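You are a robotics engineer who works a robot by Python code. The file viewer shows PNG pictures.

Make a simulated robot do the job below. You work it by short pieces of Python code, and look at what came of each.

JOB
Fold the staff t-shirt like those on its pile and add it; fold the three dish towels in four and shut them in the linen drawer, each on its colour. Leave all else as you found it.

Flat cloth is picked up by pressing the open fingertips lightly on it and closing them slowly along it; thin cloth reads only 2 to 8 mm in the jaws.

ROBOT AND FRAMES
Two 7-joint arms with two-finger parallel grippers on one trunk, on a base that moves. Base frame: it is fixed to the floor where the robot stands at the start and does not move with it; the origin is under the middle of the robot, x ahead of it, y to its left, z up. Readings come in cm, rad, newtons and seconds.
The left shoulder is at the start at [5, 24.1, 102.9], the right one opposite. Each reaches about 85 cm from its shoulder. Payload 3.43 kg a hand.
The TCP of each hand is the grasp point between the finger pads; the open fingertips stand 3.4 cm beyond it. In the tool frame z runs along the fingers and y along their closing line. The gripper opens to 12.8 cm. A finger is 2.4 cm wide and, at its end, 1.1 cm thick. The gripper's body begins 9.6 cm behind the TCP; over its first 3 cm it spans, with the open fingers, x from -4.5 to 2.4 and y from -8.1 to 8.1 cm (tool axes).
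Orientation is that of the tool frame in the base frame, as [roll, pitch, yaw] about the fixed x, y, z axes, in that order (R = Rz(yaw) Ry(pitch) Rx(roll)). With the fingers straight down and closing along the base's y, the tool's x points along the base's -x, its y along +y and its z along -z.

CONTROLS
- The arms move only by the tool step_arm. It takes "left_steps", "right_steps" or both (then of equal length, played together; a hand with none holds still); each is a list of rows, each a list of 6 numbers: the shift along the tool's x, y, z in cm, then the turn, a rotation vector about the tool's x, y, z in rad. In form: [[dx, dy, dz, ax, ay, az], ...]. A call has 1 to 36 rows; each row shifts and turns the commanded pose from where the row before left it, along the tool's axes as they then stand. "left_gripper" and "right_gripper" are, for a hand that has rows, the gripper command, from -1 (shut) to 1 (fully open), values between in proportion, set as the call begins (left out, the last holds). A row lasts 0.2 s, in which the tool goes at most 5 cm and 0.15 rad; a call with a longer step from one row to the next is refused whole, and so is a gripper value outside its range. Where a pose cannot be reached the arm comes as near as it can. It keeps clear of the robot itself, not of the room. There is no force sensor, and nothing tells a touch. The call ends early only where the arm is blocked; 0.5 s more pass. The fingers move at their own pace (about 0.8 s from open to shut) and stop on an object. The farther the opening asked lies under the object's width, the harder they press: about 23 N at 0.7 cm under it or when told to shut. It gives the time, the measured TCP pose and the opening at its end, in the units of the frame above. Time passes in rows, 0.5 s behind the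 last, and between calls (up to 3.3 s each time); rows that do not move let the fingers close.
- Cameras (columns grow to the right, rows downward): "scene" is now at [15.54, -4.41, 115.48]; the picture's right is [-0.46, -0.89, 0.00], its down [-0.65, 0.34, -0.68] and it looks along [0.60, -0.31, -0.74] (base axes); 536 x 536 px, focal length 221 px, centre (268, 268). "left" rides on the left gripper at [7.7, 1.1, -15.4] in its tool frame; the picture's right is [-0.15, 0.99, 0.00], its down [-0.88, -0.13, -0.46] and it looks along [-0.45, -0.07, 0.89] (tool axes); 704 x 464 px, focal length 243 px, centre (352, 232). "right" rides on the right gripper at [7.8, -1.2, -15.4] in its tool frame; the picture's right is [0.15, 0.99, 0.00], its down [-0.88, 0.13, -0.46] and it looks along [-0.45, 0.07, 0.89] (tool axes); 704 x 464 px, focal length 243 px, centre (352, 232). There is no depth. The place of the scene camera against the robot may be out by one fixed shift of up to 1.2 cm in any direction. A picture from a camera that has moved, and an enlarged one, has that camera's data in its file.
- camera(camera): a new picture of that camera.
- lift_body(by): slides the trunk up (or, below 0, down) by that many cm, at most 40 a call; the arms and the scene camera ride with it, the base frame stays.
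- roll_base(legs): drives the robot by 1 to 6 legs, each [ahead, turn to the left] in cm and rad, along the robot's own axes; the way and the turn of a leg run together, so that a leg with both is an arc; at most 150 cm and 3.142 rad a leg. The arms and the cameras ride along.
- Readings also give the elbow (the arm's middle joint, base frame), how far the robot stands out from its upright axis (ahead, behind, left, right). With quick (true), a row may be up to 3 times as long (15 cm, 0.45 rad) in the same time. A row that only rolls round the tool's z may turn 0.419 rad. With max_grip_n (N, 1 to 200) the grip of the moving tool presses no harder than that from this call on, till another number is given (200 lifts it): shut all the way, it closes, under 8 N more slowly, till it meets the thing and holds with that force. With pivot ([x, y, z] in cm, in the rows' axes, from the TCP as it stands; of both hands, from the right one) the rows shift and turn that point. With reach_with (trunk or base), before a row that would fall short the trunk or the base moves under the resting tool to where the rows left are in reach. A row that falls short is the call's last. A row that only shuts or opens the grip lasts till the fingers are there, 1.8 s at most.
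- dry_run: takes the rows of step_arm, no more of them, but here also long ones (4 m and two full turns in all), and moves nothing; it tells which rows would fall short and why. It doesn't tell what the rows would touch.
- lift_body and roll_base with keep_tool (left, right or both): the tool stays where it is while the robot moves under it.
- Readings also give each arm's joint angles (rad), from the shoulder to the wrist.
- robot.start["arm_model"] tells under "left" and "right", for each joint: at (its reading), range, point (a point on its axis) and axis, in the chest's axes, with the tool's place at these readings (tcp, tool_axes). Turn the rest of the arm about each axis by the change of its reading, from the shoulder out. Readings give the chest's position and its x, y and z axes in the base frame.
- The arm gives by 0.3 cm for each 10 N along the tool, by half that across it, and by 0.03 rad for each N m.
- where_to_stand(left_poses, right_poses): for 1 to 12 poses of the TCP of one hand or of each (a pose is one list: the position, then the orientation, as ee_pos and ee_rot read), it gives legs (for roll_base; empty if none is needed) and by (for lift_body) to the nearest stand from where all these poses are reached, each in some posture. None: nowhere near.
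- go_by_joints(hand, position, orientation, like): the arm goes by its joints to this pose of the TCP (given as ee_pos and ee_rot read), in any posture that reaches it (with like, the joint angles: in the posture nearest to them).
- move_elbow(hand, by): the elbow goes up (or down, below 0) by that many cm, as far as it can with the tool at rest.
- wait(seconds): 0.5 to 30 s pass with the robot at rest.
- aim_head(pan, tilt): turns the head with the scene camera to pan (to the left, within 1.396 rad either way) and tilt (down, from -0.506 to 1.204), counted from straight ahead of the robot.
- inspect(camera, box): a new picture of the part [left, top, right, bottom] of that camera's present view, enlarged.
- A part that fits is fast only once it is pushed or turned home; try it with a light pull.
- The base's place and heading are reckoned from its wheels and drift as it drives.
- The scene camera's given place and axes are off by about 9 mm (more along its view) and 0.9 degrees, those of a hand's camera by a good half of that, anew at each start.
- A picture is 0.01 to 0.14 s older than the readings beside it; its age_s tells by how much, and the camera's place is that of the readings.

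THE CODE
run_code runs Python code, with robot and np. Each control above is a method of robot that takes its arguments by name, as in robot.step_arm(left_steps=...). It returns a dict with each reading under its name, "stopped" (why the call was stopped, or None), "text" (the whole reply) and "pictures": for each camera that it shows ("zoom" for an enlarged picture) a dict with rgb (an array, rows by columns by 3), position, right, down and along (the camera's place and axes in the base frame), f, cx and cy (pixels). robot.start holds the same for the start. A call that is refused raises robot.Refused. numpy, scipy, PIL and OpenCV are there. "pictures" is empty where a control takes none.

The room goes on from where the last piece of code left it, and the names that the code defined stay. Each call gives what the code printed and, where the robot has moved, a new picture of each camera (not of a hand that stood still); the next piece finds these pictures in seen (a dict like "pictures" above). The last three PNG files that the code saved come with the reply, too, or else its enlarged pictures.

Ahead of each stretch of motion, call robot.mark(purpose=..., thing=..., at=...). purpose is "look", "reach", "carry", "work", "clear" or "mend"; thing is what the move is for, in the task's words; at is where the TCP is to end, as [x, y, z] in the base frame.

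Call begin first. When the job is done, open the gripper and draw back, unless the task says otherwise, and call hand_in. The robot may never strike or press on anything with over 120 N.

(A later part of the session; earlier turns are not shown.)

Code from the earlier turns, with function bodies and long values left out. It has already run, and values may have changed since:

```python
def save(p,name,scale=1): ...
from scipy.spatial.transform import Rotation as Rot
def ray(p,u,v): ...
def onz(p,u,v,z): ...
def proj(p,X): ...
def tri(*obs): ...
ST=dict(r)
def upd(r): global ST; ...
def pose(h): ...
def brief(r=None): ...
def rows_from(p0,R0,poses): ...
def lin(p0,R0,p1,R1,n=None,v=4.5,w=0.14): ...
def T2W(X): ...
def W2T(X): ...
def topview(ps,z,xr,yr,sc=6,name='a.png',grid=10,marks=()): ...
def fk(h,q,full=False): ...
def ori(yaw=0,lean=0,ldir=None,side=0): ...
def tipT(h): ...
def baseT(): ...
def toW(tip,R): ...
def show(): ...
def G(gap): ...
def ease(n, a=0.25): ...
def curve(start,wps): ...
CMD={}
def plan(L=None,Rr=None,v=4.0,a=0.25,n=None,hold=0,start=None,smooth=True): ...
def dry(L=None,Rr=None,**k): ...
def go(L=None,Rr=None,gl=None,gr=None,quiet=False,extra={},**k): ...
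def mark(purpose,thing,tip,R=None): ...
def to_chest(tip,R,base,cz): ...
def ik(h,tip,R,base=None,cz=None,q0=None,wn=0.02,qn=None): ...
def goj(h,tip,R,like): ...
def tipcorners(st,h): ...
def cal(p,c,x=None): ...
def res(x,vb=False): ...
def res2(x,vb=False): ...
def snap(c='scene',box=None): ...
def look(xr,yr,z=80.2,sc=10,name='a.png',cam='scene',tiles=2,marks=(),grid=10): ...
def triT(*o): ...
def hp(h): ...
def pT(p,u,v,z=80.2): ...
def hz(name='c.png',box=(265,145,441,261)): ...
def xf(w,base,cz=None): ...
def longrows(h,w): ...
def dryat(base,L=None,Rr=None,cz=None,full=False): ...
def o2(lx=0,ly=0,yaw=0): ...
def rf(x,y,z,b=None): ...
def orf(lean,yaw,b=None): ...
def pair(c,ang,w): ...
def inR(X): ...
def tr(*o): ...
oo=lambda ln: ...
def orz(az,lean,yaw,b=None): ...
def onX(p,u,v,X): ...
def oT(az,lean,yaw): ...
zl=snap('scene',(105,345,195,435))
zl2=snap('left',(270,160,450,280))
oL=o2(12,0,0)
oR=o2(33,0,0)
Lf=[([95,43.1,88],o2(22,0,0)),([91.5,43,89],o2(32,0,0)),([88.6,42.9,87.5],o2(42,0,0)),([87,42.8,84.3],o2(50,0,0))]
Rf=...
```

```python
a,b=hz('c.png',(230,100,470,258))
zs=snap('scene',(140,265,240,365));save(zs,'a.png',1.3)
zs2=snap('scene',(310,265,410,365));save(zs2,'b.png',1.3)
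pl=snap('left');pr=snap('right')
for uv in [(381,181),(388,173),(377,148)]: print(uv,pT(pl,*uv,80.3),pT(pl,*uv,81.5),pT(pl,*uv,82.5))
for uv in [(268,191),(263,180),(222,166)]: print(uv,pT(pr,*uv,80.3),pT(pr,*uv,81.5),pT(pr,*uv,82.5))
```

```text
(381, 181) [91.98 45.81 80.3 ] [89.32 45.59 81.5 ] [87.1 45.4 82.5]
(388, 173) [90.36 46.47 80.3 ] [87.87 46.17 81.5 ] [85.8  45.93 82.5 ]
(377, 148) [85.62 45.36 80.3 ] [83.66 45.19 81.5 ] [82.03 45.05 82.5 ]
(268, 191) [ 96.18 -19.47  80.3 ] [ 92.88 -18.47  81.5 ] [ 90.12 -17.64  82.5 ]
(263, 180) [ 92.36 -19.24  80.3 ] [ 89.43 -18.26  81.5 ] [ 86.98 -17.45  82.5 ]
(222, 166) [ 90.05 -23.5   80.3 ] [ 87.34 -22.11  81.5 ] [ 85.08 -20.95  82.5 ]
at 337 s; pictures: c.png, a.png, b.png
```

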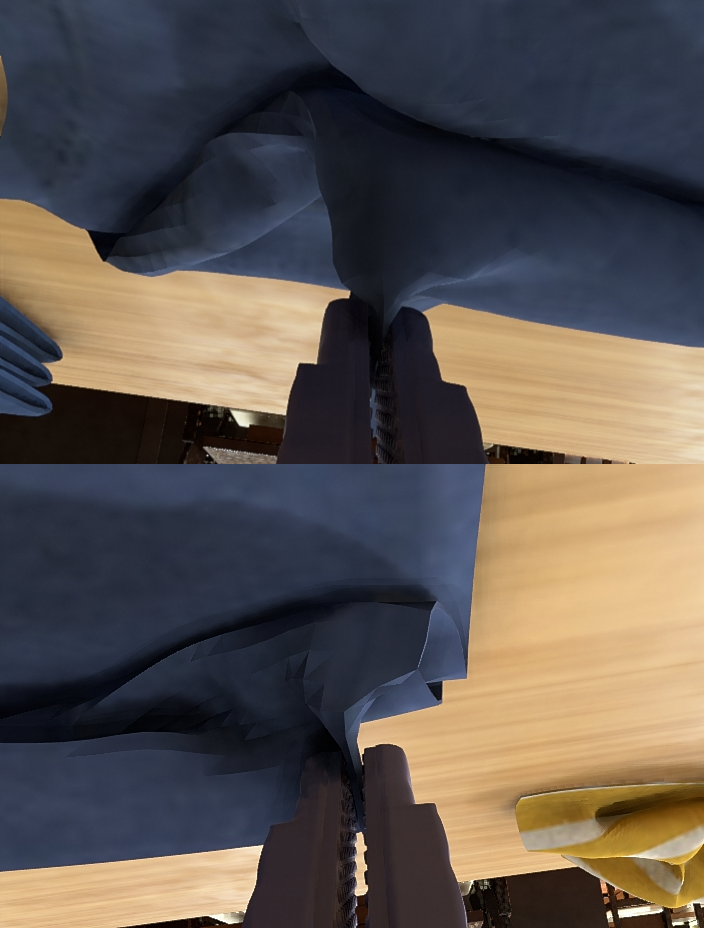

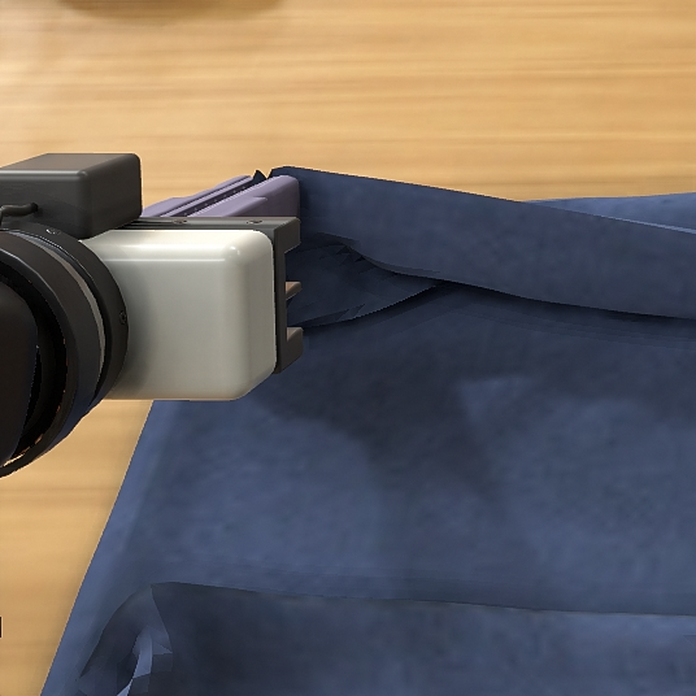

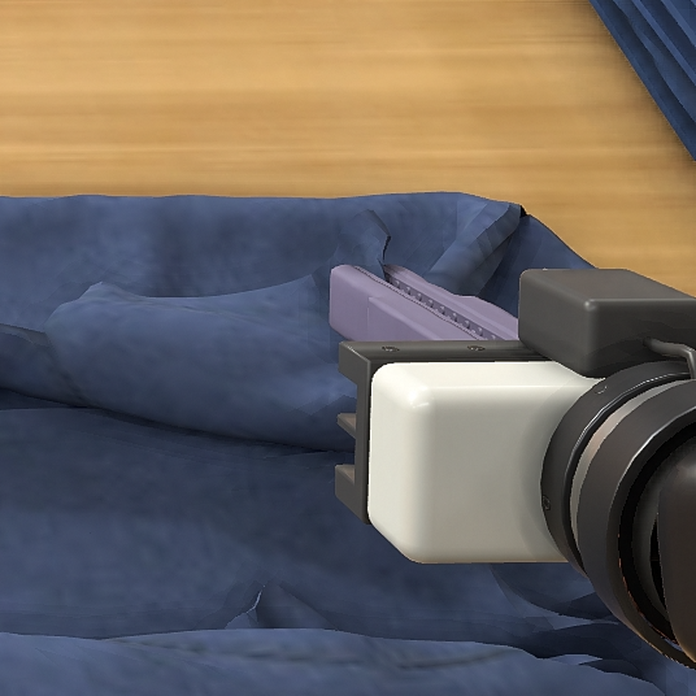

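```python
mark('work','staff t-shirt far side',[81.3,-7.4,83.5],o2(50,0,0))
go([([84.6,42.8,83],o2(52,0,0))],[([81.3,-7.4,83.8],o2(50,0,0))],v=1.5,start=CMD,quiet=True)
mark('clear','staff t-shirt',[74,-12,94],o2(25,0,0))
go([([84.5,42.8,83.1],o2(52,0,0))],[([81.2,-7.4,83.9],o2(50,0,0))],gl=2.5,gr=2.5,n=1,hold=1,start=CMD,quiet=True)
go([([81.5,43,86],o2(50,0,0)),([78,47,95],o2(20,0,0))],[([78.2,-7.4,87],o2(48,0,0)),([76,-18,98],o2(15,8,0))],v=3.5,start=CMD)
look((52,112),(-32,55),sc=10);
```

```text
err left [-0.17  0.18  0.06] 0.4 deg
 err right [-0.03 -0.13  0.03] 0.3 deg
t 341.4 stopped None baseT [32.29 16.74 -0.  ] chest z 120.56
  left tip [77.83 47.18 95.06] z [ 0.34 -0.   -0.94] x [-0.94  0.   -0.34] gap 2.55 elb [ 49.  69. 124.] q [ 1.94  1.24 -2.    2.17  1.34 -1.23  0.96]
  right tip [ 75.97 -18.13  98.03] z [ 0.26  0.13 -0.96] x [-0.97  0.03 -0.26] gap 2.54 elb [ 44. -38. 122.] q [ 1.8   1.41 -1.71  2.05  1.59 -1.34  0.66]
at 341 s; pictures: scene, right, left, a.png
```

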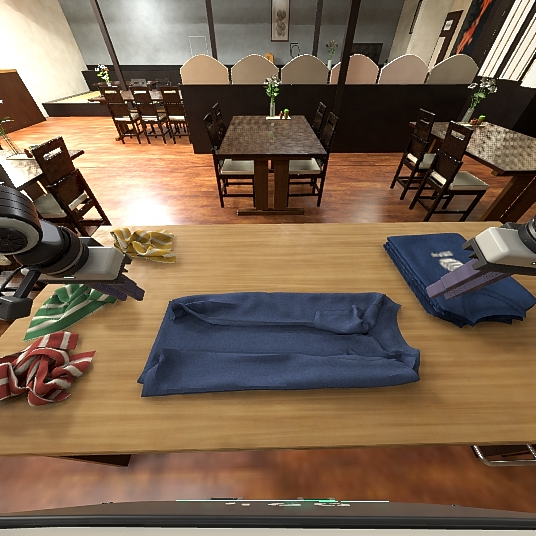

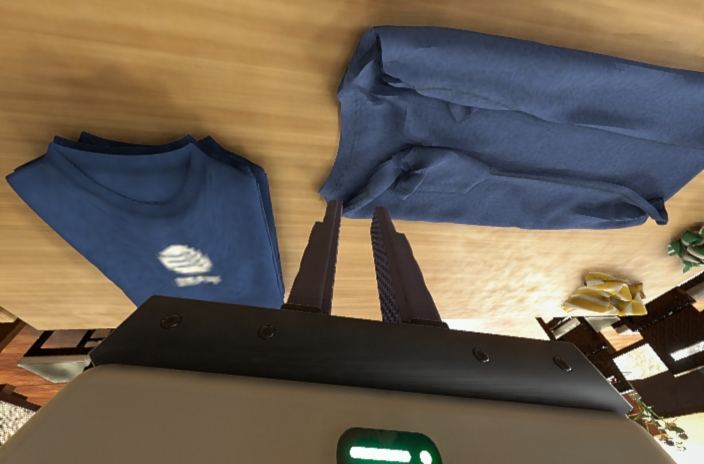

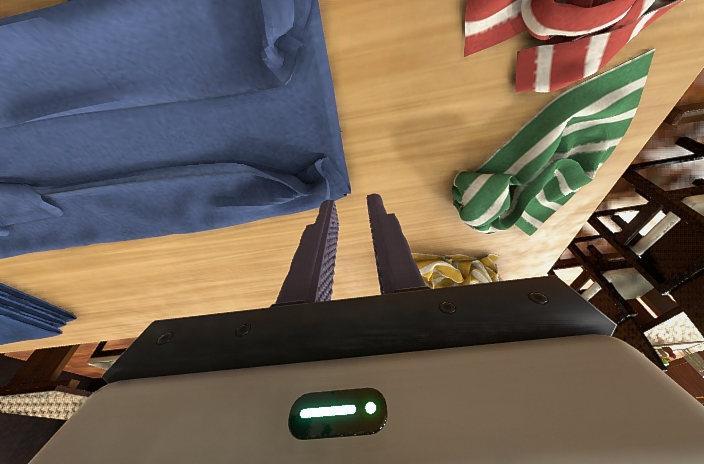

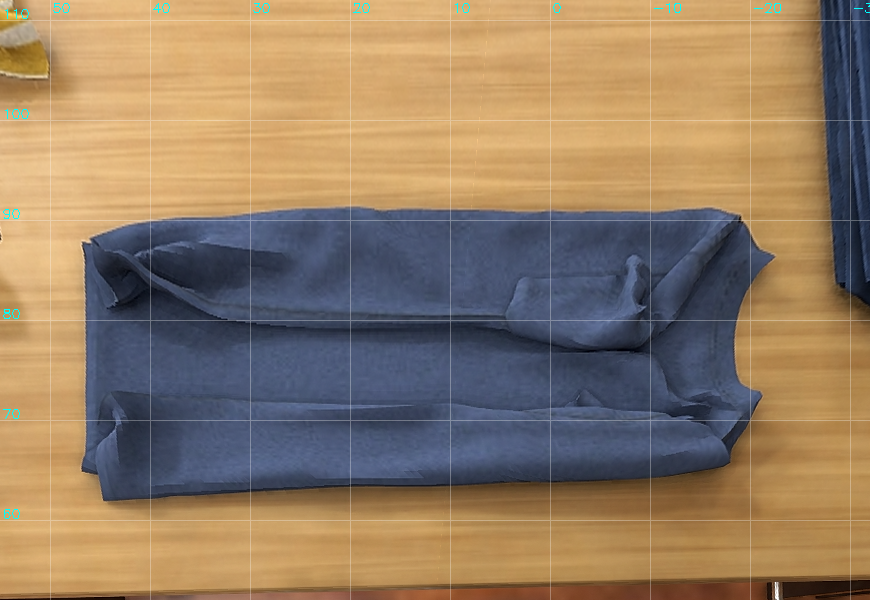

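```python
b0=baseT()
for hd in (18,22,26):
  for lx in (8,14):
    oF=o2(lx,-6,0)
    for yw in (0,40):
      oN=o2(0,-6,0) if yw==0 else o2(-15,-6,0)
      print(hd,lx,yw,dryat((b0[0],b0[1],hd),[([86,44.5,86],oF),([86,44.5,80.3],oF),([86,42,80.3],oF),([86,43,113],o2(lx+14,0,0))],[([64,25,92],o2(0,0,0)),([64,44.5,86],oN),([64,44.5,80.3],oN),([64,42,80.3],oN),([64,43,113],o2(-8,10,0))]))
zs=snap('scene',(125,340,195,410));save(zs,'a.png',1.2)
zl=snap('left',(240,120,400,226));save(zl,'b.png',1.1)
zl2=snap('left',(220,0,400,118));save(zl2,'c.png',1.1)
```

```text
Traceback (most recent call last):
  File "code121", line 8, in <module>
    print(hd,lx,yw,dryat((b0[0],b0[1],hd),[([86,44.5,86],oF),([86,44.5,80.3],oF),([86,42,80.3],oF),([86,43,113],o2(lx+14,0,0))],[([64,25,92],o2(0,0,0)),([64,44.5,86],oN),([64,44.5,80.3],oN),([64,42,80.3],oN),([64,43,113],o2(-8,10,0))]))
                   ~~~~~^^^^^^^^^^^^^^^^^^^^^^^^^^^^^^^^^^^^^^^^^^^^^^^^^^^^^^^^^^^^^^^^^^^^^^^^^^^^^^^^^^^^^^^^^^^^^^^^^^^^^^^^^^^^^^^^^^^^^^^^^^^^^^^^^^^^^^^^^^^^^^^^^^^^^^^^^^^^^^^^^^^^^^^^^^^^^^^^^^^^^^^^^^^^^^^^^^^^^^^^^^^^^^^^^^^
  File "code41", line 12, in dryat
    t=robot.dry_run(**kw)['text']
      ~~~~~~~~~~~~~^^^^^^
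Refused: give rows for one hand, or as many for the one as for the other
at 341 s; pictures: none, as the robot has not moved
```

```python
b0=baseT()
for hd in (18,22,26):
  for lx,ln in ((8,0),(14,-15)):
      oF=o2(lx,-6,0);oN=o2(ln,-6,0)
      print(hd,lx,ln,dryat((b0[0],b0[1],hd),[([80,50,92],oF),([86,44.5,86],oF),([86,44.5,80.3],oF),([86,42,80.3],oF),([86,43,113],o2(lx+14,0,0))],[([70,25,92],o2(0,0,0)),([64,44.5,86],oN),([64,44.5,80.3],oN),([64,42,80.3],oN),([64,43,113],o2(-8,10,0))]))
zs=snap('scene',(125,340,195,410));save(zs,'a.png',1.2)
zl=snap('left',(240,120,400,226));save(zl,'b.png',1.1)
zl2=snap('scene',(145,275,215,345));save(zl2,'c.png',1.2)
```

```text
18 8 0 right : row 2, 3, 4 (row 2: the arm would meet the robot's body; short by 3.2 cm and 0.017 rad; another posture of the arm reaches the last pose; with
18 14 -15 left : row 4, 5 (row 4: the arm would meet the other arm; short by 2.1 cm and 0.0 rad; another posture of the arm reaches the last pose; with reach_wi | right : row 2, 3, 4 (row 2: the arm would meet the robot's body; short by 2.8 cm and 0.035 rad; another posture of the arm reaches the last pose; with
22 8 0 right : row 2, 3 (row 2: the arm would meet the robot's body; short by 1.0 cm and 0.0 rad; another posture of the arm reaches the last pose; with reac
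22 14 -15 left : row 2, 3 (row 2: the arm would meet the other arm; short by 0.9 cm and 0.0 rad; another posture of the arm reaches the last pose; with reach_wi | right : row 2, 3 (row 2: the arm would meet the other arm; short by 2.9 cm and 0.035 rad; another posture of the arm reaches the last pose; with reach
26 8 0 every row is in reach
26 14 -15 left : row 2, 3 (row 2: the arm would meet the other arm; short by 0.7 cm and 0.0 rad; another posture of the arm reaches the last pose; with reach_wi | right : row 2, 3 (row 2: the arm would meet the other arm; short by 3.3 cm and 0.035 rad; another posture of the arm reaches the last pose; with reach
at 341 s; pictures: scene, a.png, b.png, c.png
```

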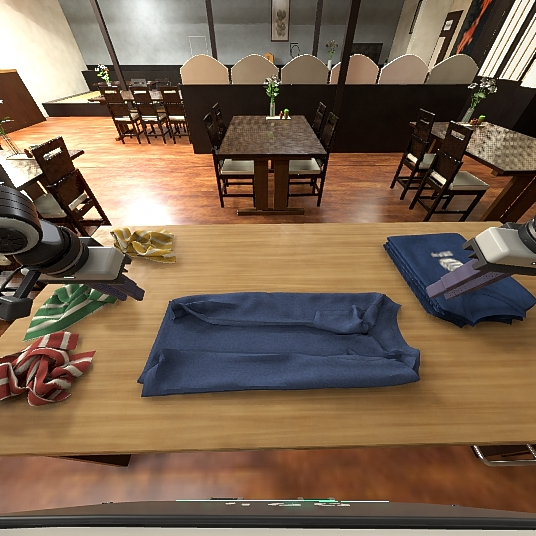

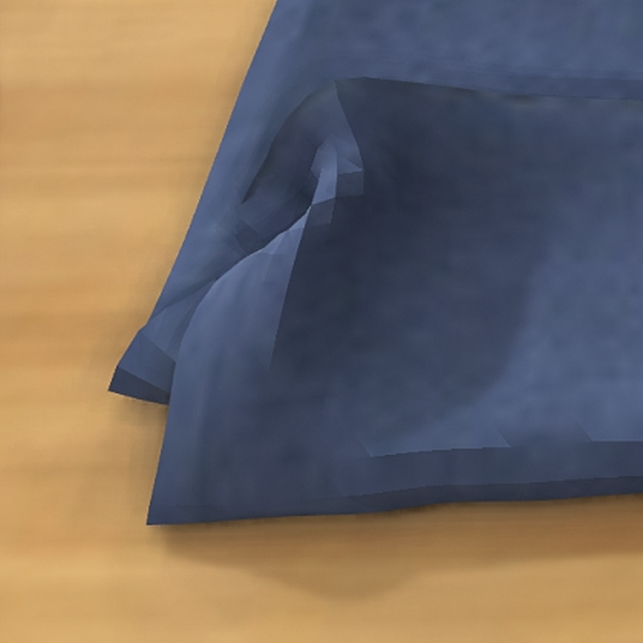

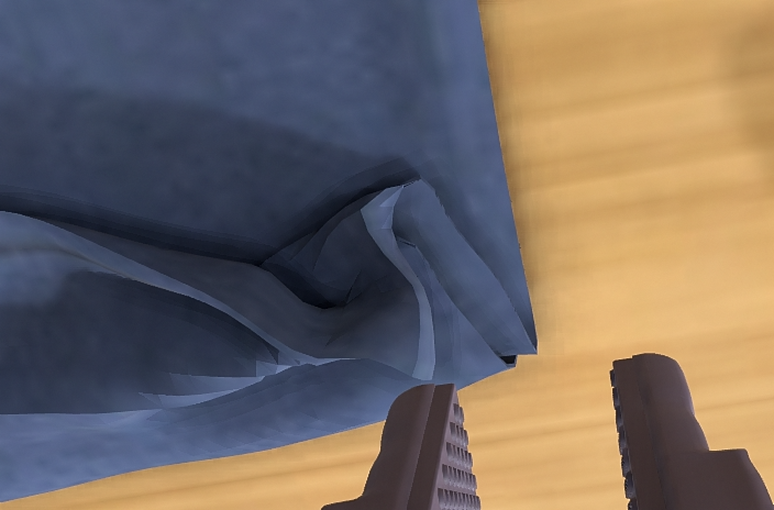

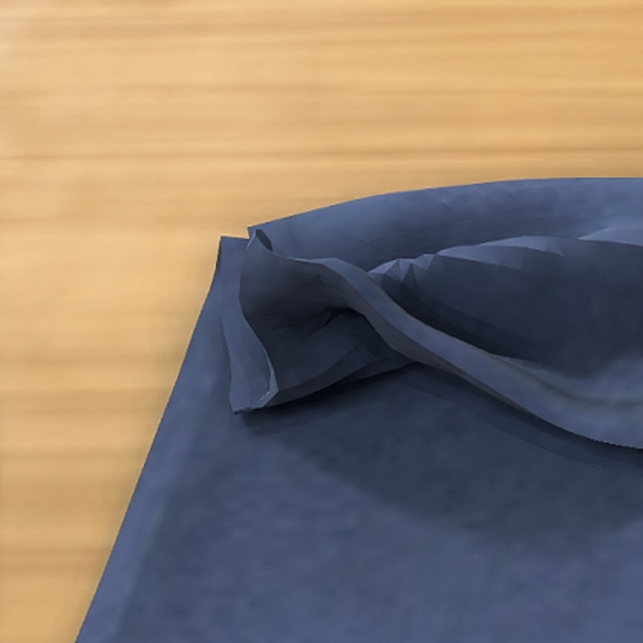

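```python
oF=o2(8,-6,0);oN=o2(0,-6,0)
preL=[([80,50,92],oF),([86,44.5,86],oF),([86,42,80.3],oF),([86,43,112],o2(22,-6,0))]
preR=[([70,25,92],o2(0,0,0)),([64,44.5,86],oN),([64,42,80.3],oN),([64,43,112],o2(-5,12,0))]
for Yt in (30,27,24):
  tL=([86,Yt,112],o2(22,-8,0));tR=([64,Yt,112],o2(-5,28,0))
  print(Yt,26,dryat((b0[0],b0[1],26),preL+[tL],preR+[tR]))
  for hd in (0,-15,-25):
    print(Yt,hd,dryat((b0[0],b0[1],hd),[tL],[tR]))
for hd in (-20,-25):
  print('lay',hd,dryat((b0[0],b0[1],hd),[([86,27,112],o2(22,-8,0)),([86.5,14,103],o2(18,10,0)),([87,7,91],o2(15,28,0)),([87,5,83],o2(15,40,0))],[([64,27,112],o2(-5,28,0)),([64.5,14,103],o2(-3,30,0)),([65,7,91],o2(0,35,0)),([65,5,83],o2(0,40,0))]))
```

```text
30 26 every row is in reach
30 0 every row is in reach
30 -15 every row is in reach
30 -25 every row is in reach
27 26 every row is in reach
27 0 every row is in reach
27 -15 every row is in reach
27 -25 every row is in reach
24 26 every row is in reach
24 0 every row is in reach
24 -15 every row is in reach
24 -25 every row is in reach
lay -20 left : row 4 (row 4: the arm would meet the robot's body; short by 4.1 cm and 0.105 rad; no clear posture reaches the last pose from here; it does wit
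lay -25 left : row 4 (row 4: the arm would meet the robot's body; short by 1.1 cm and 0.035 rad; the last pose is in reach with the trunk moved by -5.0 cm; wi
at 341 s; pictures: scene
```

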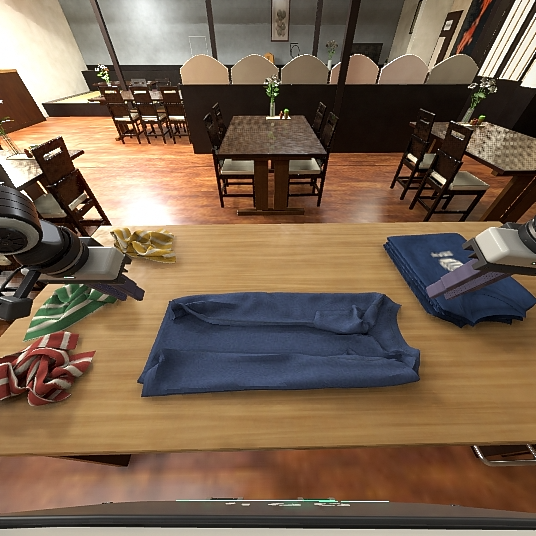

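```python
mark('reach','staff t-shirt hem',[64,44.5,86],oN)
upd(robot.roll_base(legs=[[0,float(np.radians(26))]]))
print(baseT(),tipT('left')[0],tipT('right')[0])
Lw=[([78,53,92],o2(12,-3,8)),([85.6,44.6,86],oF)];Rw=[([72,25,93],o2(5,0,10)),([64.3,44.6,86],oN)]
if dry(Lw,Rw,v=4):
    go(Lw,Rw,gl=5.5,gr=5.5,v=4)
    a,b=hz('c.png',(240,100,470,252))
```

```text
[32.05 16.62  0.45] [59.73 64.07 95.09] [86.84  4.61 97.9 ]
14 rows: every row is in reach
 err left [0.07 0.07 0.03] 0.2 deg
 err right [ 0.25  0.04 -0.09] 0.4 deg
t 347.1 stopped None baseT [32.05 16.62  0.45] chest z 120.6
  left tip [85.67 44.67 86.03] z [ 0.14 -0.1  -0.98] x [-0.99 -0.01 -0.14] gap 5.53 elb [ 54.  55. 121.] q [ 1.62  0.07 -2.02  0.9   1.96 -1.09  0.29]
  right tip [64.55 44.64 85.91] z [-0.   -0.11 -0.99] x [-1.  0. -0.] gap 5.53 elb [ 69.  18. 118.] q [ 1.5  -0.25 -1.76  1.09  1.62 -1.5   1.8 ]
at 347 s; pictures: scene, right, left, c.png
```

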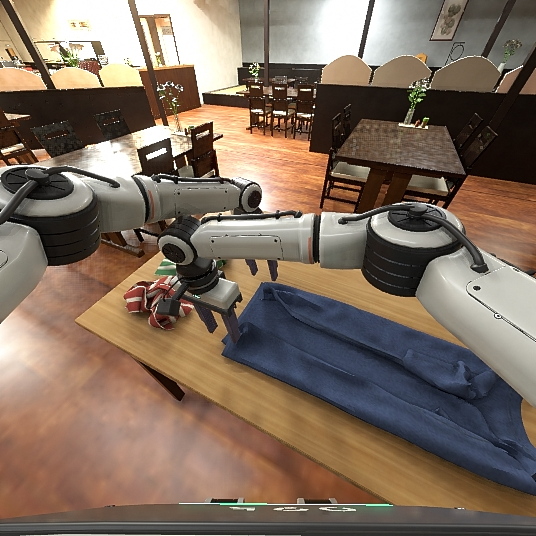

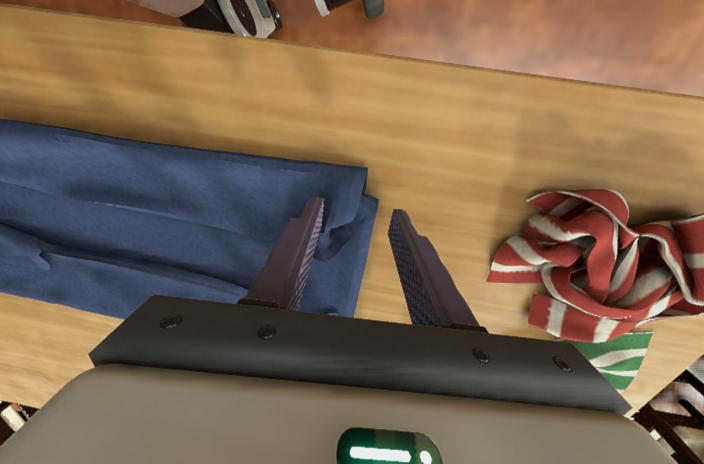

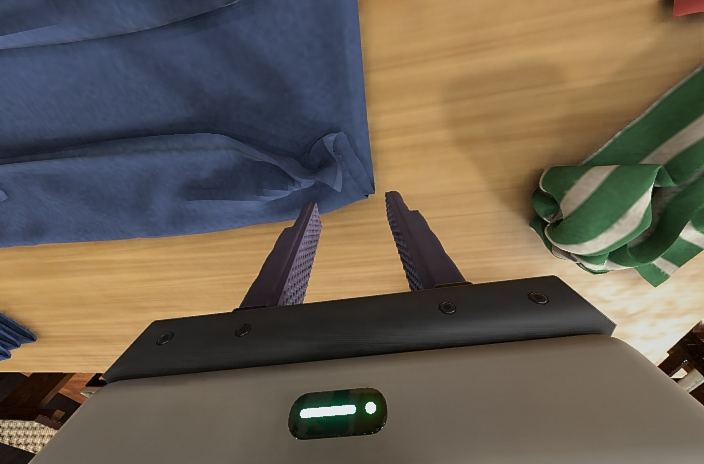

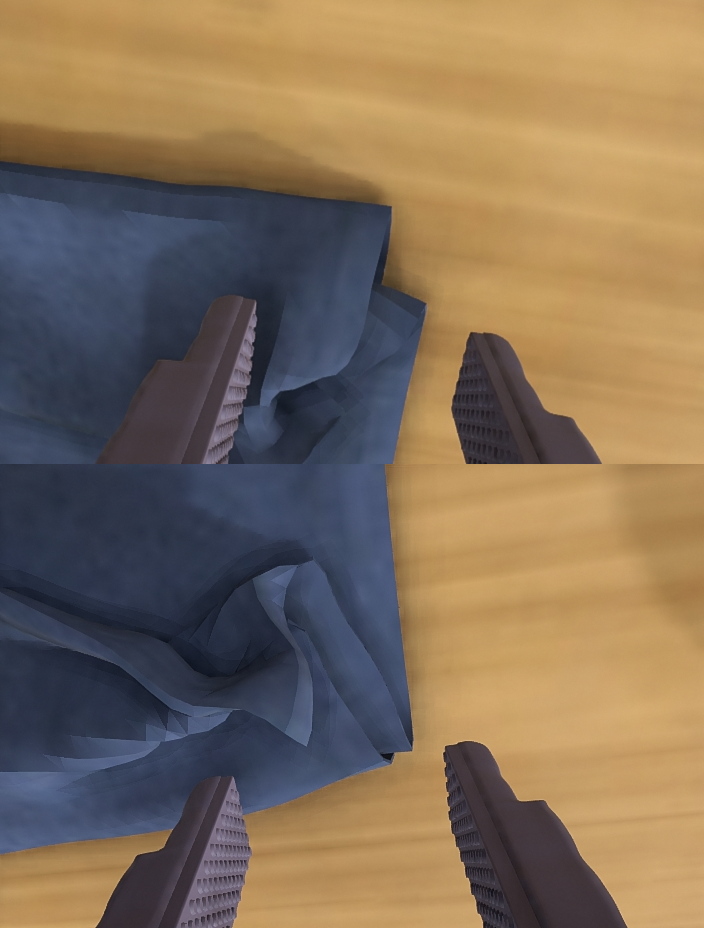

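```python
for uv in [(392,207),(426,304),(396,460),(5,162)]: print('R',uv,pT(a,*uv,80.5),pT(a,*uv,81.5))
for uv in [(412,750),(392,764),(386,470),(250,812),(5,850)]: print('L',uv,pT(b,uv[0],uv[1]-464,80.5),pT(b,uv[0],uv[1]-464,81.5))
```

```text
R (392, 207) [62.2  44.76 80.5 ] [62.   44.78 81.5 ]
R (426, 304) [65.15 46.46 80.5 ] [64.83 46.41 81.5 ]
R (396, 460) [71.28 46.58 80.5 ] [70.7  46.52 81.5 ]
R (5, 162) [62.97 31.95 80.5 ] [62.75 32.5  81.5 ]
L (412, 750) [87.63 46.18 80.5 ] [87.12 46.23 81.5 ]
L (392, 764) [88.09 45.45 80.5 ] [87.56 45.53 81.5 ]
L (386, 470) [79.04 46.26 80.5 ] [78.91 46.3  81.5 ]
L (250, 812) [89.52 40.04 80.5 ] [88.93 40.35 81.5 ]
L (5, 850) [90.29 29.86 80.5 ] [89.67 30.62 81.5 ]
at 347 s; pictures: none, as the robot has not moved
```

```python
mark('reach','staff t-shirt hem',[64.2,44.4,80.1],oN)
go([([86.3,44.5,80.25],oF)],[([64.1,44.4,80.1],oN)],v=2,start=CMD,quiet=True)
print(tipT('left')[0],tipT('right')[0])
go([([86.3,42.9,80.35],oF)],[([64.1,42.7,80.2],oN)],gl=0,gr=0,n=4,a=0,hold=3,start=CMD,quiet=True)
print(ST['left_finger_gap'],ST['right_finger_gap'],tipT('left')[0],tipT('right')[0])
mark('work','staff t-shirt hem',[64.1,42,86],oN)
go([([86.3,42,86],o2(10,-6,0))],[([64.1,42,86],o2(0,-3,0))],v=2.5,start=CMD)
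a,b=hz('c.png',(240,100,470,252))
zs=snap('scene',(190,240,330,380));save(zs,'a.png',1.3)
```

```text
[86.1  44.57 80.59] [64.22 44.39 80.51]
0.4 0.41 [86.35 42.88 80.48] [64.12 42.69 80.47]
 err left [ 0.07  0.15 -0.07] 0.2 deg
 err right [0.22 0.03 0.09] 0.3 deg
t 351.0 stopped None baseT [32.05 16.62  0.45] chest z 120.45
  left tip [86.37 42.15 85.93] z [ 0.17 -0.11 -0.98] x [-0.98 -0.02 -0.17] gap 0.39 elb [ 54.  54. 121.] q [ 1.62  0.05 -2.01  0.94  1.92 -1.05  0.37]
  right tip [64.32 42.03 86.09] z [-0.   -0.06 -1.  ] x [-1.  0.  0.] gap 0.42 elb [ 72.  15. 119.] q [ 1.51 -0.11 -1.75  1.35  1.58 -1.44  1.91]
at 351 s; pictures: scene, right, left, c.png, a.png
```

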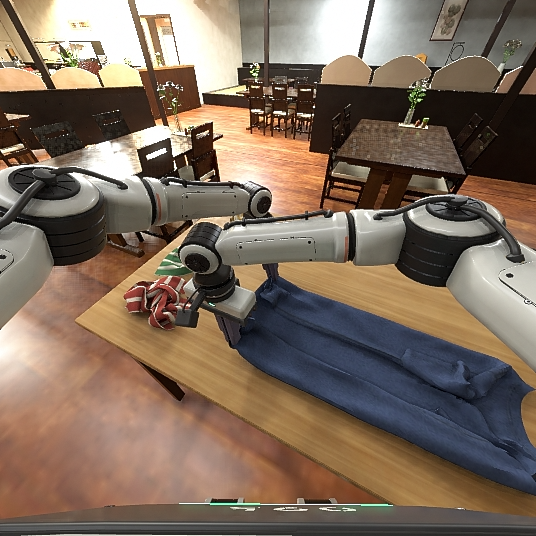

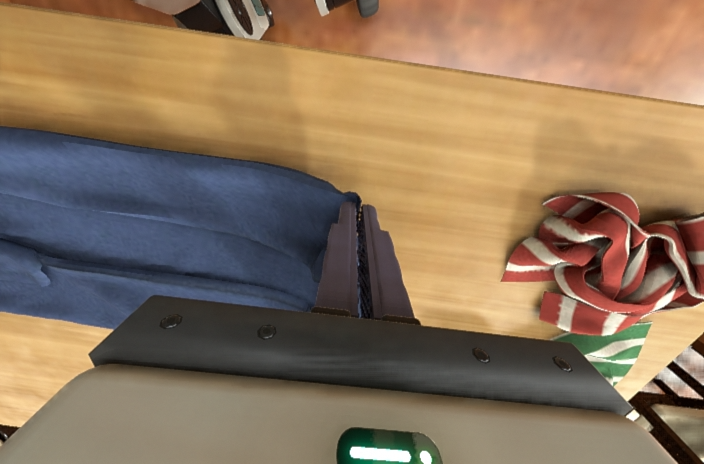

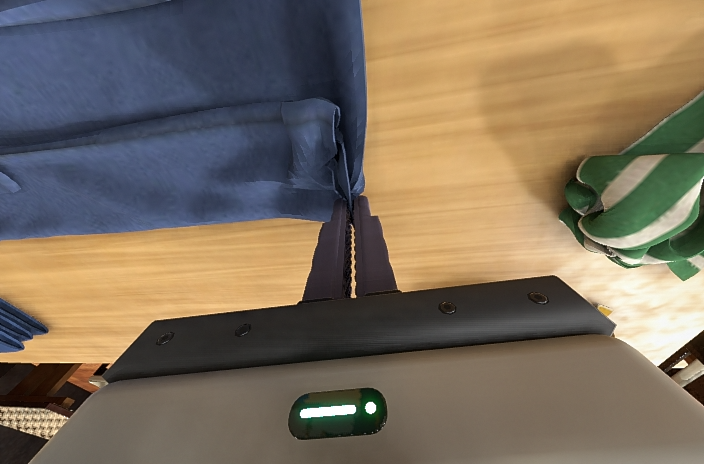

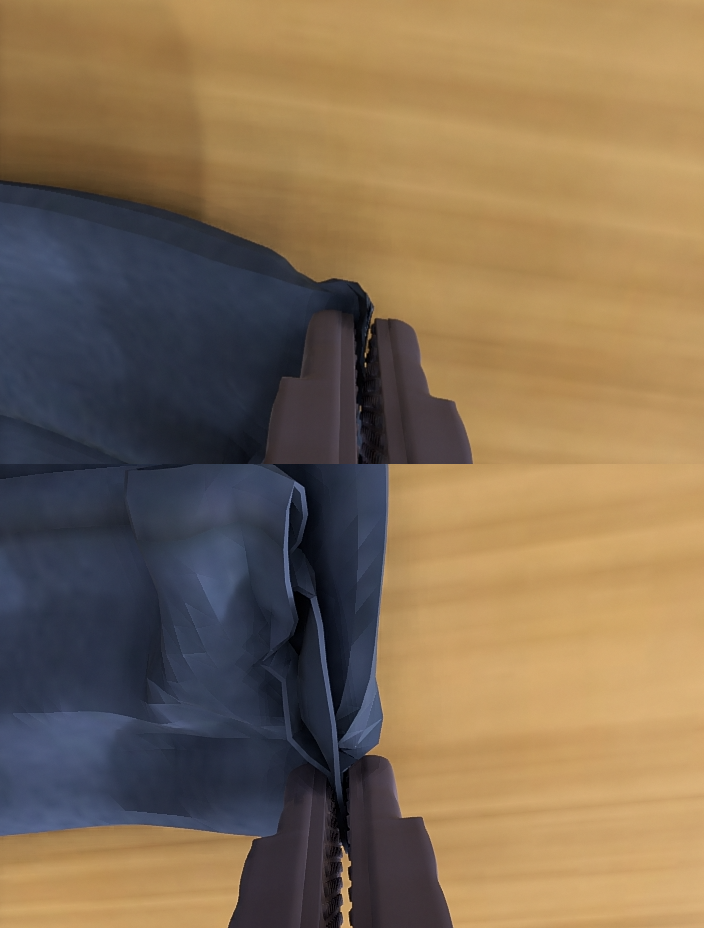

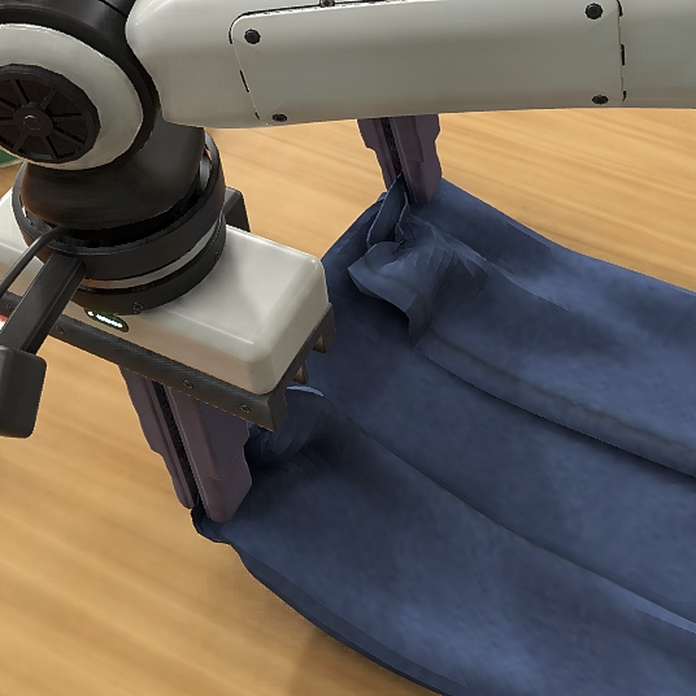

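```python
Lw=[([87.6,42.5,98],o2(16,-6,0)),([88.4,42,111],o2(24,-6,0)),([88.6,36,113.5],o2(24,-7,0)),([88.6,29,112],o2(24,-8,0))]
Rw=[([64.6,42.5,98],o2(-2,4,0)),([65,42,111],o2(-5,14,0)),([65.2,36,113.5],o2(-5,21,0)),([65.2,29,112],o2(-5,28,0))]
if dry(Lw,Rw,v=3.2,start=CMD):
    mark('work','staff t-shirt hem',Rw[-1][0],Rw[-1][1])
    go(Lw,Rw,v=3.2,start=CMD)
    b0=baseT()
    for hd in (0,-15,-28): print(hd,dryat((b0[0],b0[1],hd),Lw[-1:],Rw[-1:]))
```

```text
14 rows: every row is in reach
 err left [ 0.08 -0.08  0.12] 0.3 deg
 err right [-0.03  0.03 -0.12] 0.3 deg
t 354.6 stopped None baseT [32.05 16.62  0.45] chest z 120.45
  left tip [ 88.68  28.92 112.12] z [ 0.4  -0.13 -0.91] x [-0.92 -0.05 -0.4 ] gap 0.39 elb [ 52.  48. 135.] q [ 2.08 -0.07 -1.84  1.07  2.02 -1.16  0.68]
  right tip [ 65.17  29.03 111.88] z [-0.09  0.46 -0.88] x [-1.   -0.04  0.08] gap 0.41 elb [ 77. -10. 125.] q [ 1.74  0.74 -1.19  2.17  1.87 -1.41  1.95]
0 every row is in reach
-15 every row is in reach
-28 right : row 1 (row 1: the arm would meet the robot's body; short by 1.0 cm and 0.035 rad; no clear posture reaches the last pose from here; it does wi
at 355 s; pictures: scene, right, left
```

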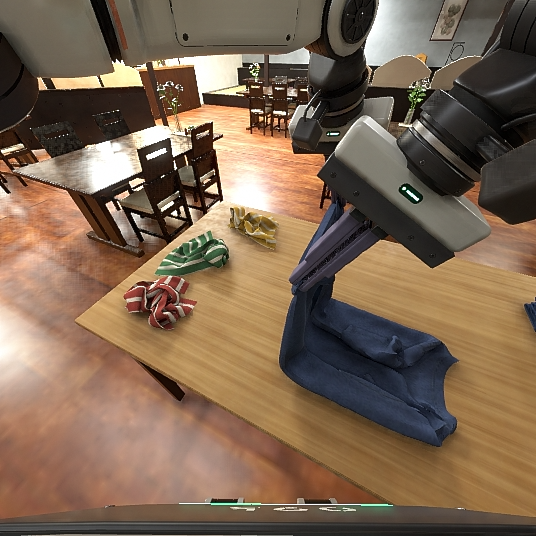

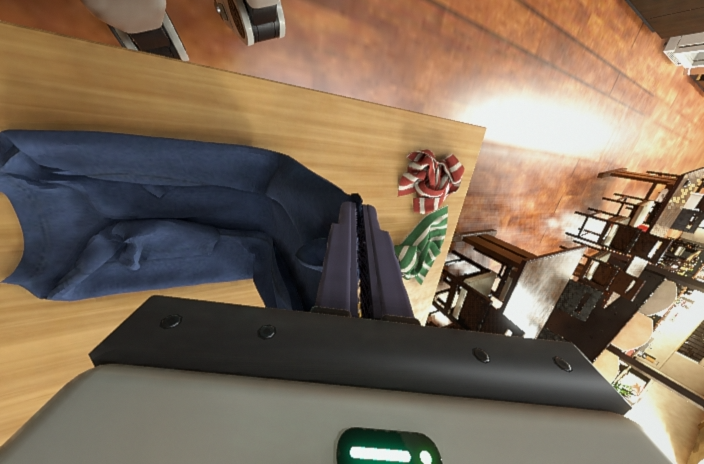

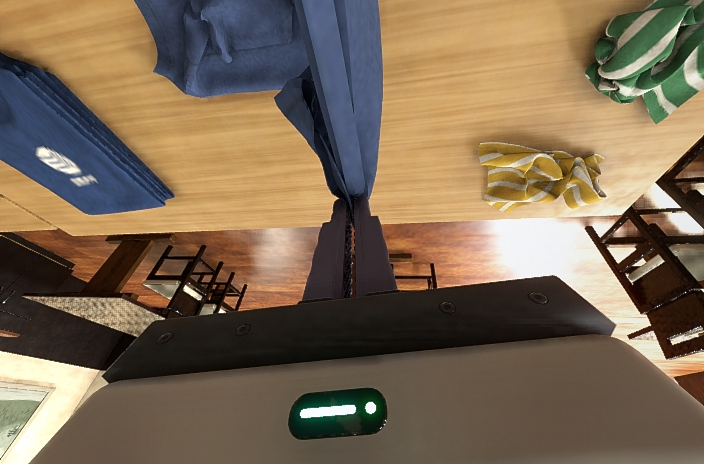

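```python
pr=snap('right');pl=snap('left');ps=snap('scene')
print('far sh',triT((pr,48,298),(pl,190,95)),'far collar',triT((pr,5,280),(pl,154,70),(ps,457,361)))
print('near sh',triT((pr,8,131),(ps,441,446)))
for hd in (-22,-24,-26): print(hd,dryat((b0[0],b0[1],hd),Lw[-1:],Rw[-1:]))
zl=snap('left',(220,0,420,200));save(zl,'b.png',1.2)
```

```text
far sh (array([89.43, -4.11, 80.66]), [0.14, 0.14]) far collar (array([84.56, -6.38, 82.36]), [0.06, 0.13, 0.07])
near sh (array([64.91, -1.49, 83.  ]), [0.31, 0.31])
-22 every row is in reach
-24 every row is in reach
-26 every row is in reach
at 356 s; pictures: scene, b.png
```

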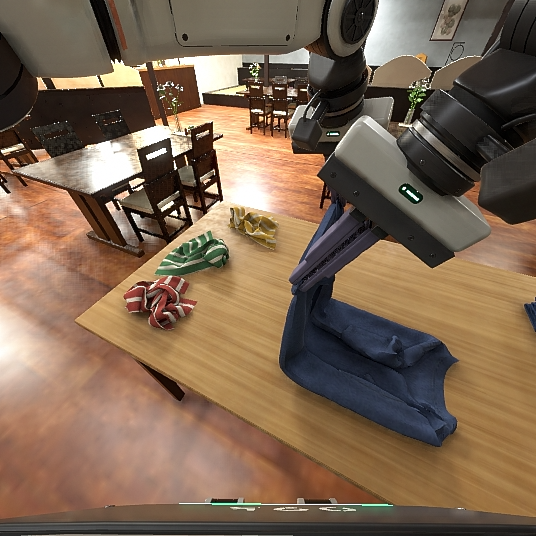

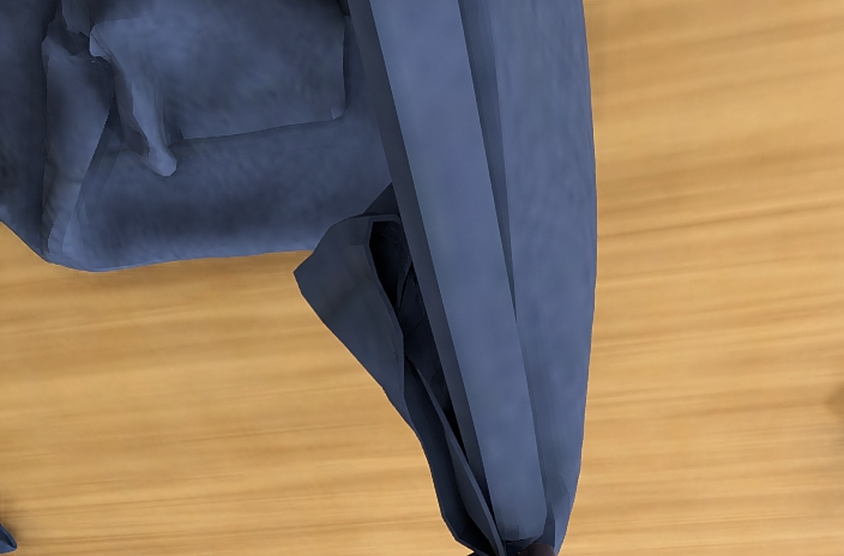

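```python
for bb in ((32.05,16.6,-26),(32.05,16.6,-32),(32.05,16.6,-38),(32.5,11,-26),(32.5,6,-26)):
  print(bb)
  for ly in (25,35):
    print('  lay',ly,dryat(bb,[([88.6,20,108],o2(22,0,0)),([88.6,4,95],o2(20,15,0)),([88.6,-0.5,83.5],o2(18,ly,0))],[([65.2,15,108],o2(-5,28,0)),([65.5,4,95],o2(-3,30,0)),([66,0.5,83.5],o2(0,ly+5,0))]))
  for az in (0,30):
    RF=Rot.from_euler('z',az,degrees=True)*o2(10,15,0)
    print('  pinch',az,dryat(bb,[([88.6,4,95],o2(20,15,0)),([88.6,-3,80.5],RF)],[([65.5,4,95],o2(-3,30,0)),([66,-1.5,80.5],o2(0,15,0))]))
```

```text
(32.05, 16.6, -26)
  lay 25 every row is in reach
  lay 35 left : row 3 (row 3: the arm would meet the robot's body; short by 2.8 cm and 0.07 rad; no clear posture reaches the last pose from here; it does with
  pinch 0 every row is in reach
  pinch 30 left : row 2 (row 2: the arm is stretched; short by 3.4 cm and 0.122 rad; no clear posture reaches the last pose from here; it does with the base 10.0
(32.05, 16.6, -32)
  lay 25 every row is in reach
  lay 35 every row is in reach
  pinch 0 every row is in reach
  pinch 30 left : row 2 (row 2: the arm is stretched; short by 0.4 cm and 0.017 rad; the last pose is in reach with the trunk moved by -5.0 cm; with reach_with t
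(32.05, 16.6, -38)
  lay 25 every row is in reach
  lay 35 every row is in reach
  pinch 0 every row is in reach
  pinch 30 every row is in reach
(32.5, 11, -26)
  lay 25 every row is in reach
  lay 35 every row is in reach
  pinch 0 every row is in reach
  pinch 30 every row is in reach
(32.5, 6, -26)
  lay 25 every row is in reach
  lay 35 every row is in reach
  pinch 0 every row is in reach
  pinch 30 every row is in reach
at 356 s; pictures: scene
```

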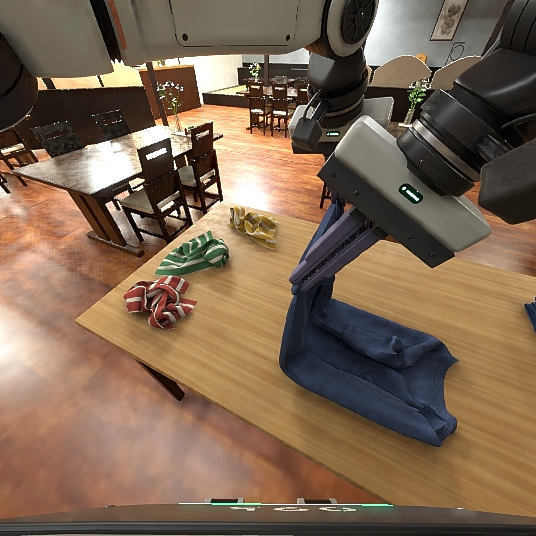

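```python
for Yt,zt in ((25,111),(22,110)):
  for lr in (28,36):
    tL=([88.6,Yt,zt],o2(26,-12,0));tR=([65.2,Yt,zt],o2(-5,lr,0))
    print(Yt,lr,[dryat((b0[0],b0[1],hd),[tL],[tR])[:70] for hd in (26,10,-15,-33)])
print(ST['text'] if 'text' in ST else '', {k:v for k,v in ST.items() if 'stand' in k or 'out' in k})
```

```text
25 28 ['every row is in reach', 'every row is in reach', 'every row is in reach', 'every row is in reach']
25 36 ['every row is in reach', 'every row is in reach', 'every row is in reach', 'every row is in reach']
22 28 ['every row is in reach', 'every row is in reach', 'every row is in reach', 'every row is in reach']
22 36 ['every row is in reach', 'every row is in reach', 'every row is in reach', 'every row is in reach']
t: 1.7
left_ee_pos: [43.96, -3.71, 91.17]
left_ee_rot: [-3.141, 0.002, -3.139]
left_finger_gap: 12.8
left_joint angles: [1.524, 0.005, -1.115, 1.396, 1.435, -2.011, 1.353]
left_elbow: [35.95, 22.46, 102.37]
right_ee_pos: [34.13, -44.87, 93.31]
right_ee_rot: [-3.142, -0.001, 3.14]
right_finger_gap: 12.81
right_joint angles: [0.147, 2.019, -0.01, 1.915, 2.039, -1.555, 0.304]
right_elbow: [4.91, -51.98, 116.52]
trunk travel left (down, up): [-20.0, 20.1]
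robot x, y, heading: [-0.03, 0.27, 0.002]
stands out: [48.4, 28.0, 30.0, 58.9]
chest position: [-0.08, 0.01, 102.84]
chest axes: [[1.0, 0.0, 0.0], [0.0, 1.0, 0.0], [0.0, 0.0, 1.0]]
head pan, tilt: [0.55, 0.651] {'stands out': [57.8, 28.0, 29.5, 50.3], "left joints allow a turn about the tool's z of": [3.665, -2.443], "right joints allow a turn about the tool's z of": [1.047, -4.887]}
at 356 s; pictures: scene
```

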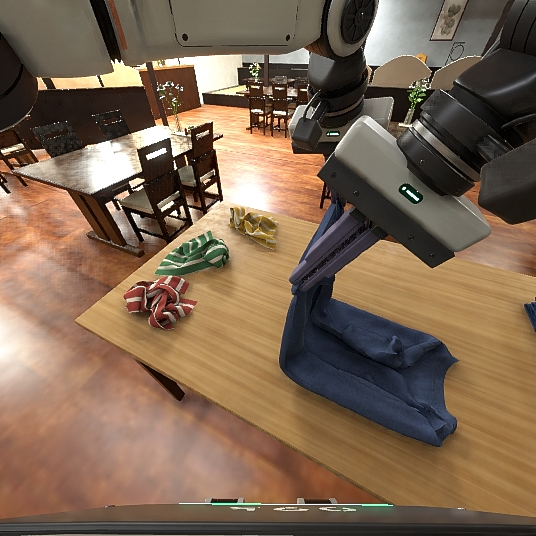

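```python
tL=([88.6,21.5,110],o2(26,-10,0));tR=([65.2,21.5,110],o2(-5,30,0))
mark('work','staff t-shirt hem',tR[0],tR[1])
go([tL],[tR],v=3,start=CMD,quiet=True)
r=upd(robot.roll_base(legs=[[0,float(np.radians(-58))]],keep_tool='both'));print(r['stopped']);show()
```

```text
None
t 365.7 stopped None baseT [32.01 16.44 -0.56] chest z 120.64
  left tip [ 88.57  21.33 110.22] z [ 0.44 -0.16 -0.88] x [-0.9  -0.07 -0.43] gap 0.39 elb [ 69.  55. 132.] q [ 2.78  1.18 -2.44  2.18  1.62 -1.35  1.46]
  right tip [ 65.2   21.36 109.75] z [-0.08  0.5  -0.86] x [-1.   -0.04  0.07] gap 0.41 elb [ 53. -16. 124.] q [ 1.65 -0.17 -1.25  1.48  1.93 -1.45  1.11]
at 366 s; pictures: scene, right, left
```

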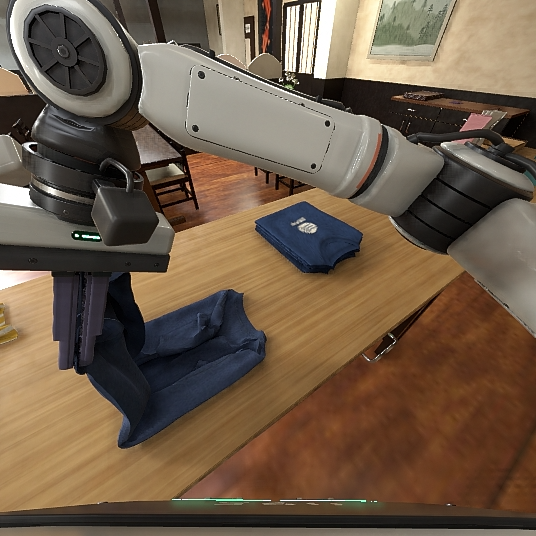

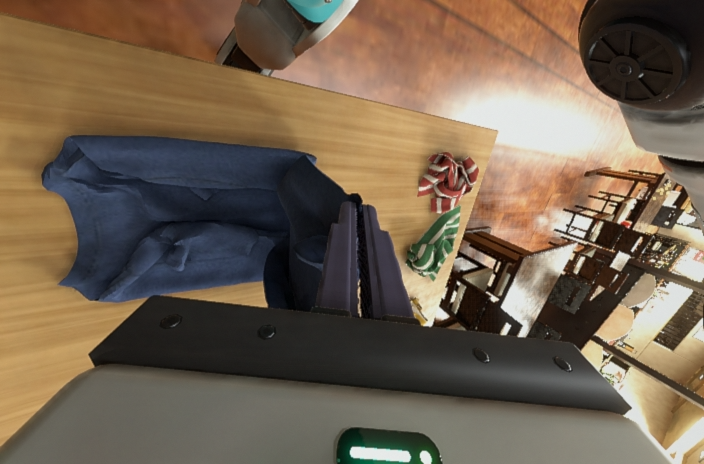

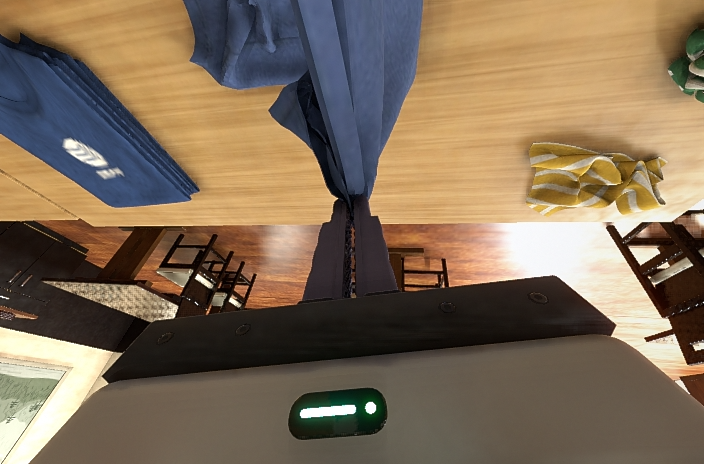

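```python
pr=snap('right');pl=snap('left');ps=snap('scene')
print('far sh',triT((pr,91,300),(pl,226,87),(ps,231,290)),'far collar',triT((pr,59,285),(pl,191,61),(ps,243,295)))
print('near sh',triT((pr,67,137),(ps,265,357)))
Lw=[([88.7,11.5,103],o2(22,5,0)),([88.6,4,93.5],o2(20,20,0)),([88.4,1,86],o2(18,30,0))]
Rw=[([65.4,12,103],o2(-3,32,0)),([65.8,5,93.5],o2(0,35,0)),([66,2.5,86],o2(0,38,0))]
if dry(Lw,Rw,v=3):
    mark('work','staff t-shirt hem',Rw[-1][0],Rw[-1][1])
    go(Lw,Rw,v=3)
    a,b=hz('c.png',(150,40,480,258))
    look((55,105),(-15,45),z=81.5,sc=12)
```

```text
far sh (array([89.76, -4.97, 79.95]), [0.04, 0.08, 0.05]) far collar (array([84.65, -6.71, 82.34]), [0.24, 0.24, 0.4])
near sh (array([65.42, -2.7 , 80.8 ]), [0.1, 0.1])
13 rows: every row is in reach
 err left [-0.17 -0.12 -0.45] 0.4 deg
 err right [ 0.06 -0.12 -0.07] 0.5 deg
t 369.4 stopped None baseT [32.01 16.44 -0.56] chest z 120.69
  left tip [88.23  0.88 85.55] z [ 0.31  0.47 -0.83] x [-0.95  0.15 -0.27] gap 0.38 elb [ 73.  15. 121.] q [ 1.6  -0.05 -2.19  0.9   1.62 -1.58  1.41]
  right tip [66.06  2.38 85.93] z [-0.    0.61 -0.79] x [-1.   -0.01 -0.  ] gap 0.41 elb [ 40. -29. 108.] q [ 1.12  0.41 -1.4   1.6   1.73 -1.22  0.49]
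at 369 s; pictures: scene, right, left, c.png, a.png
```

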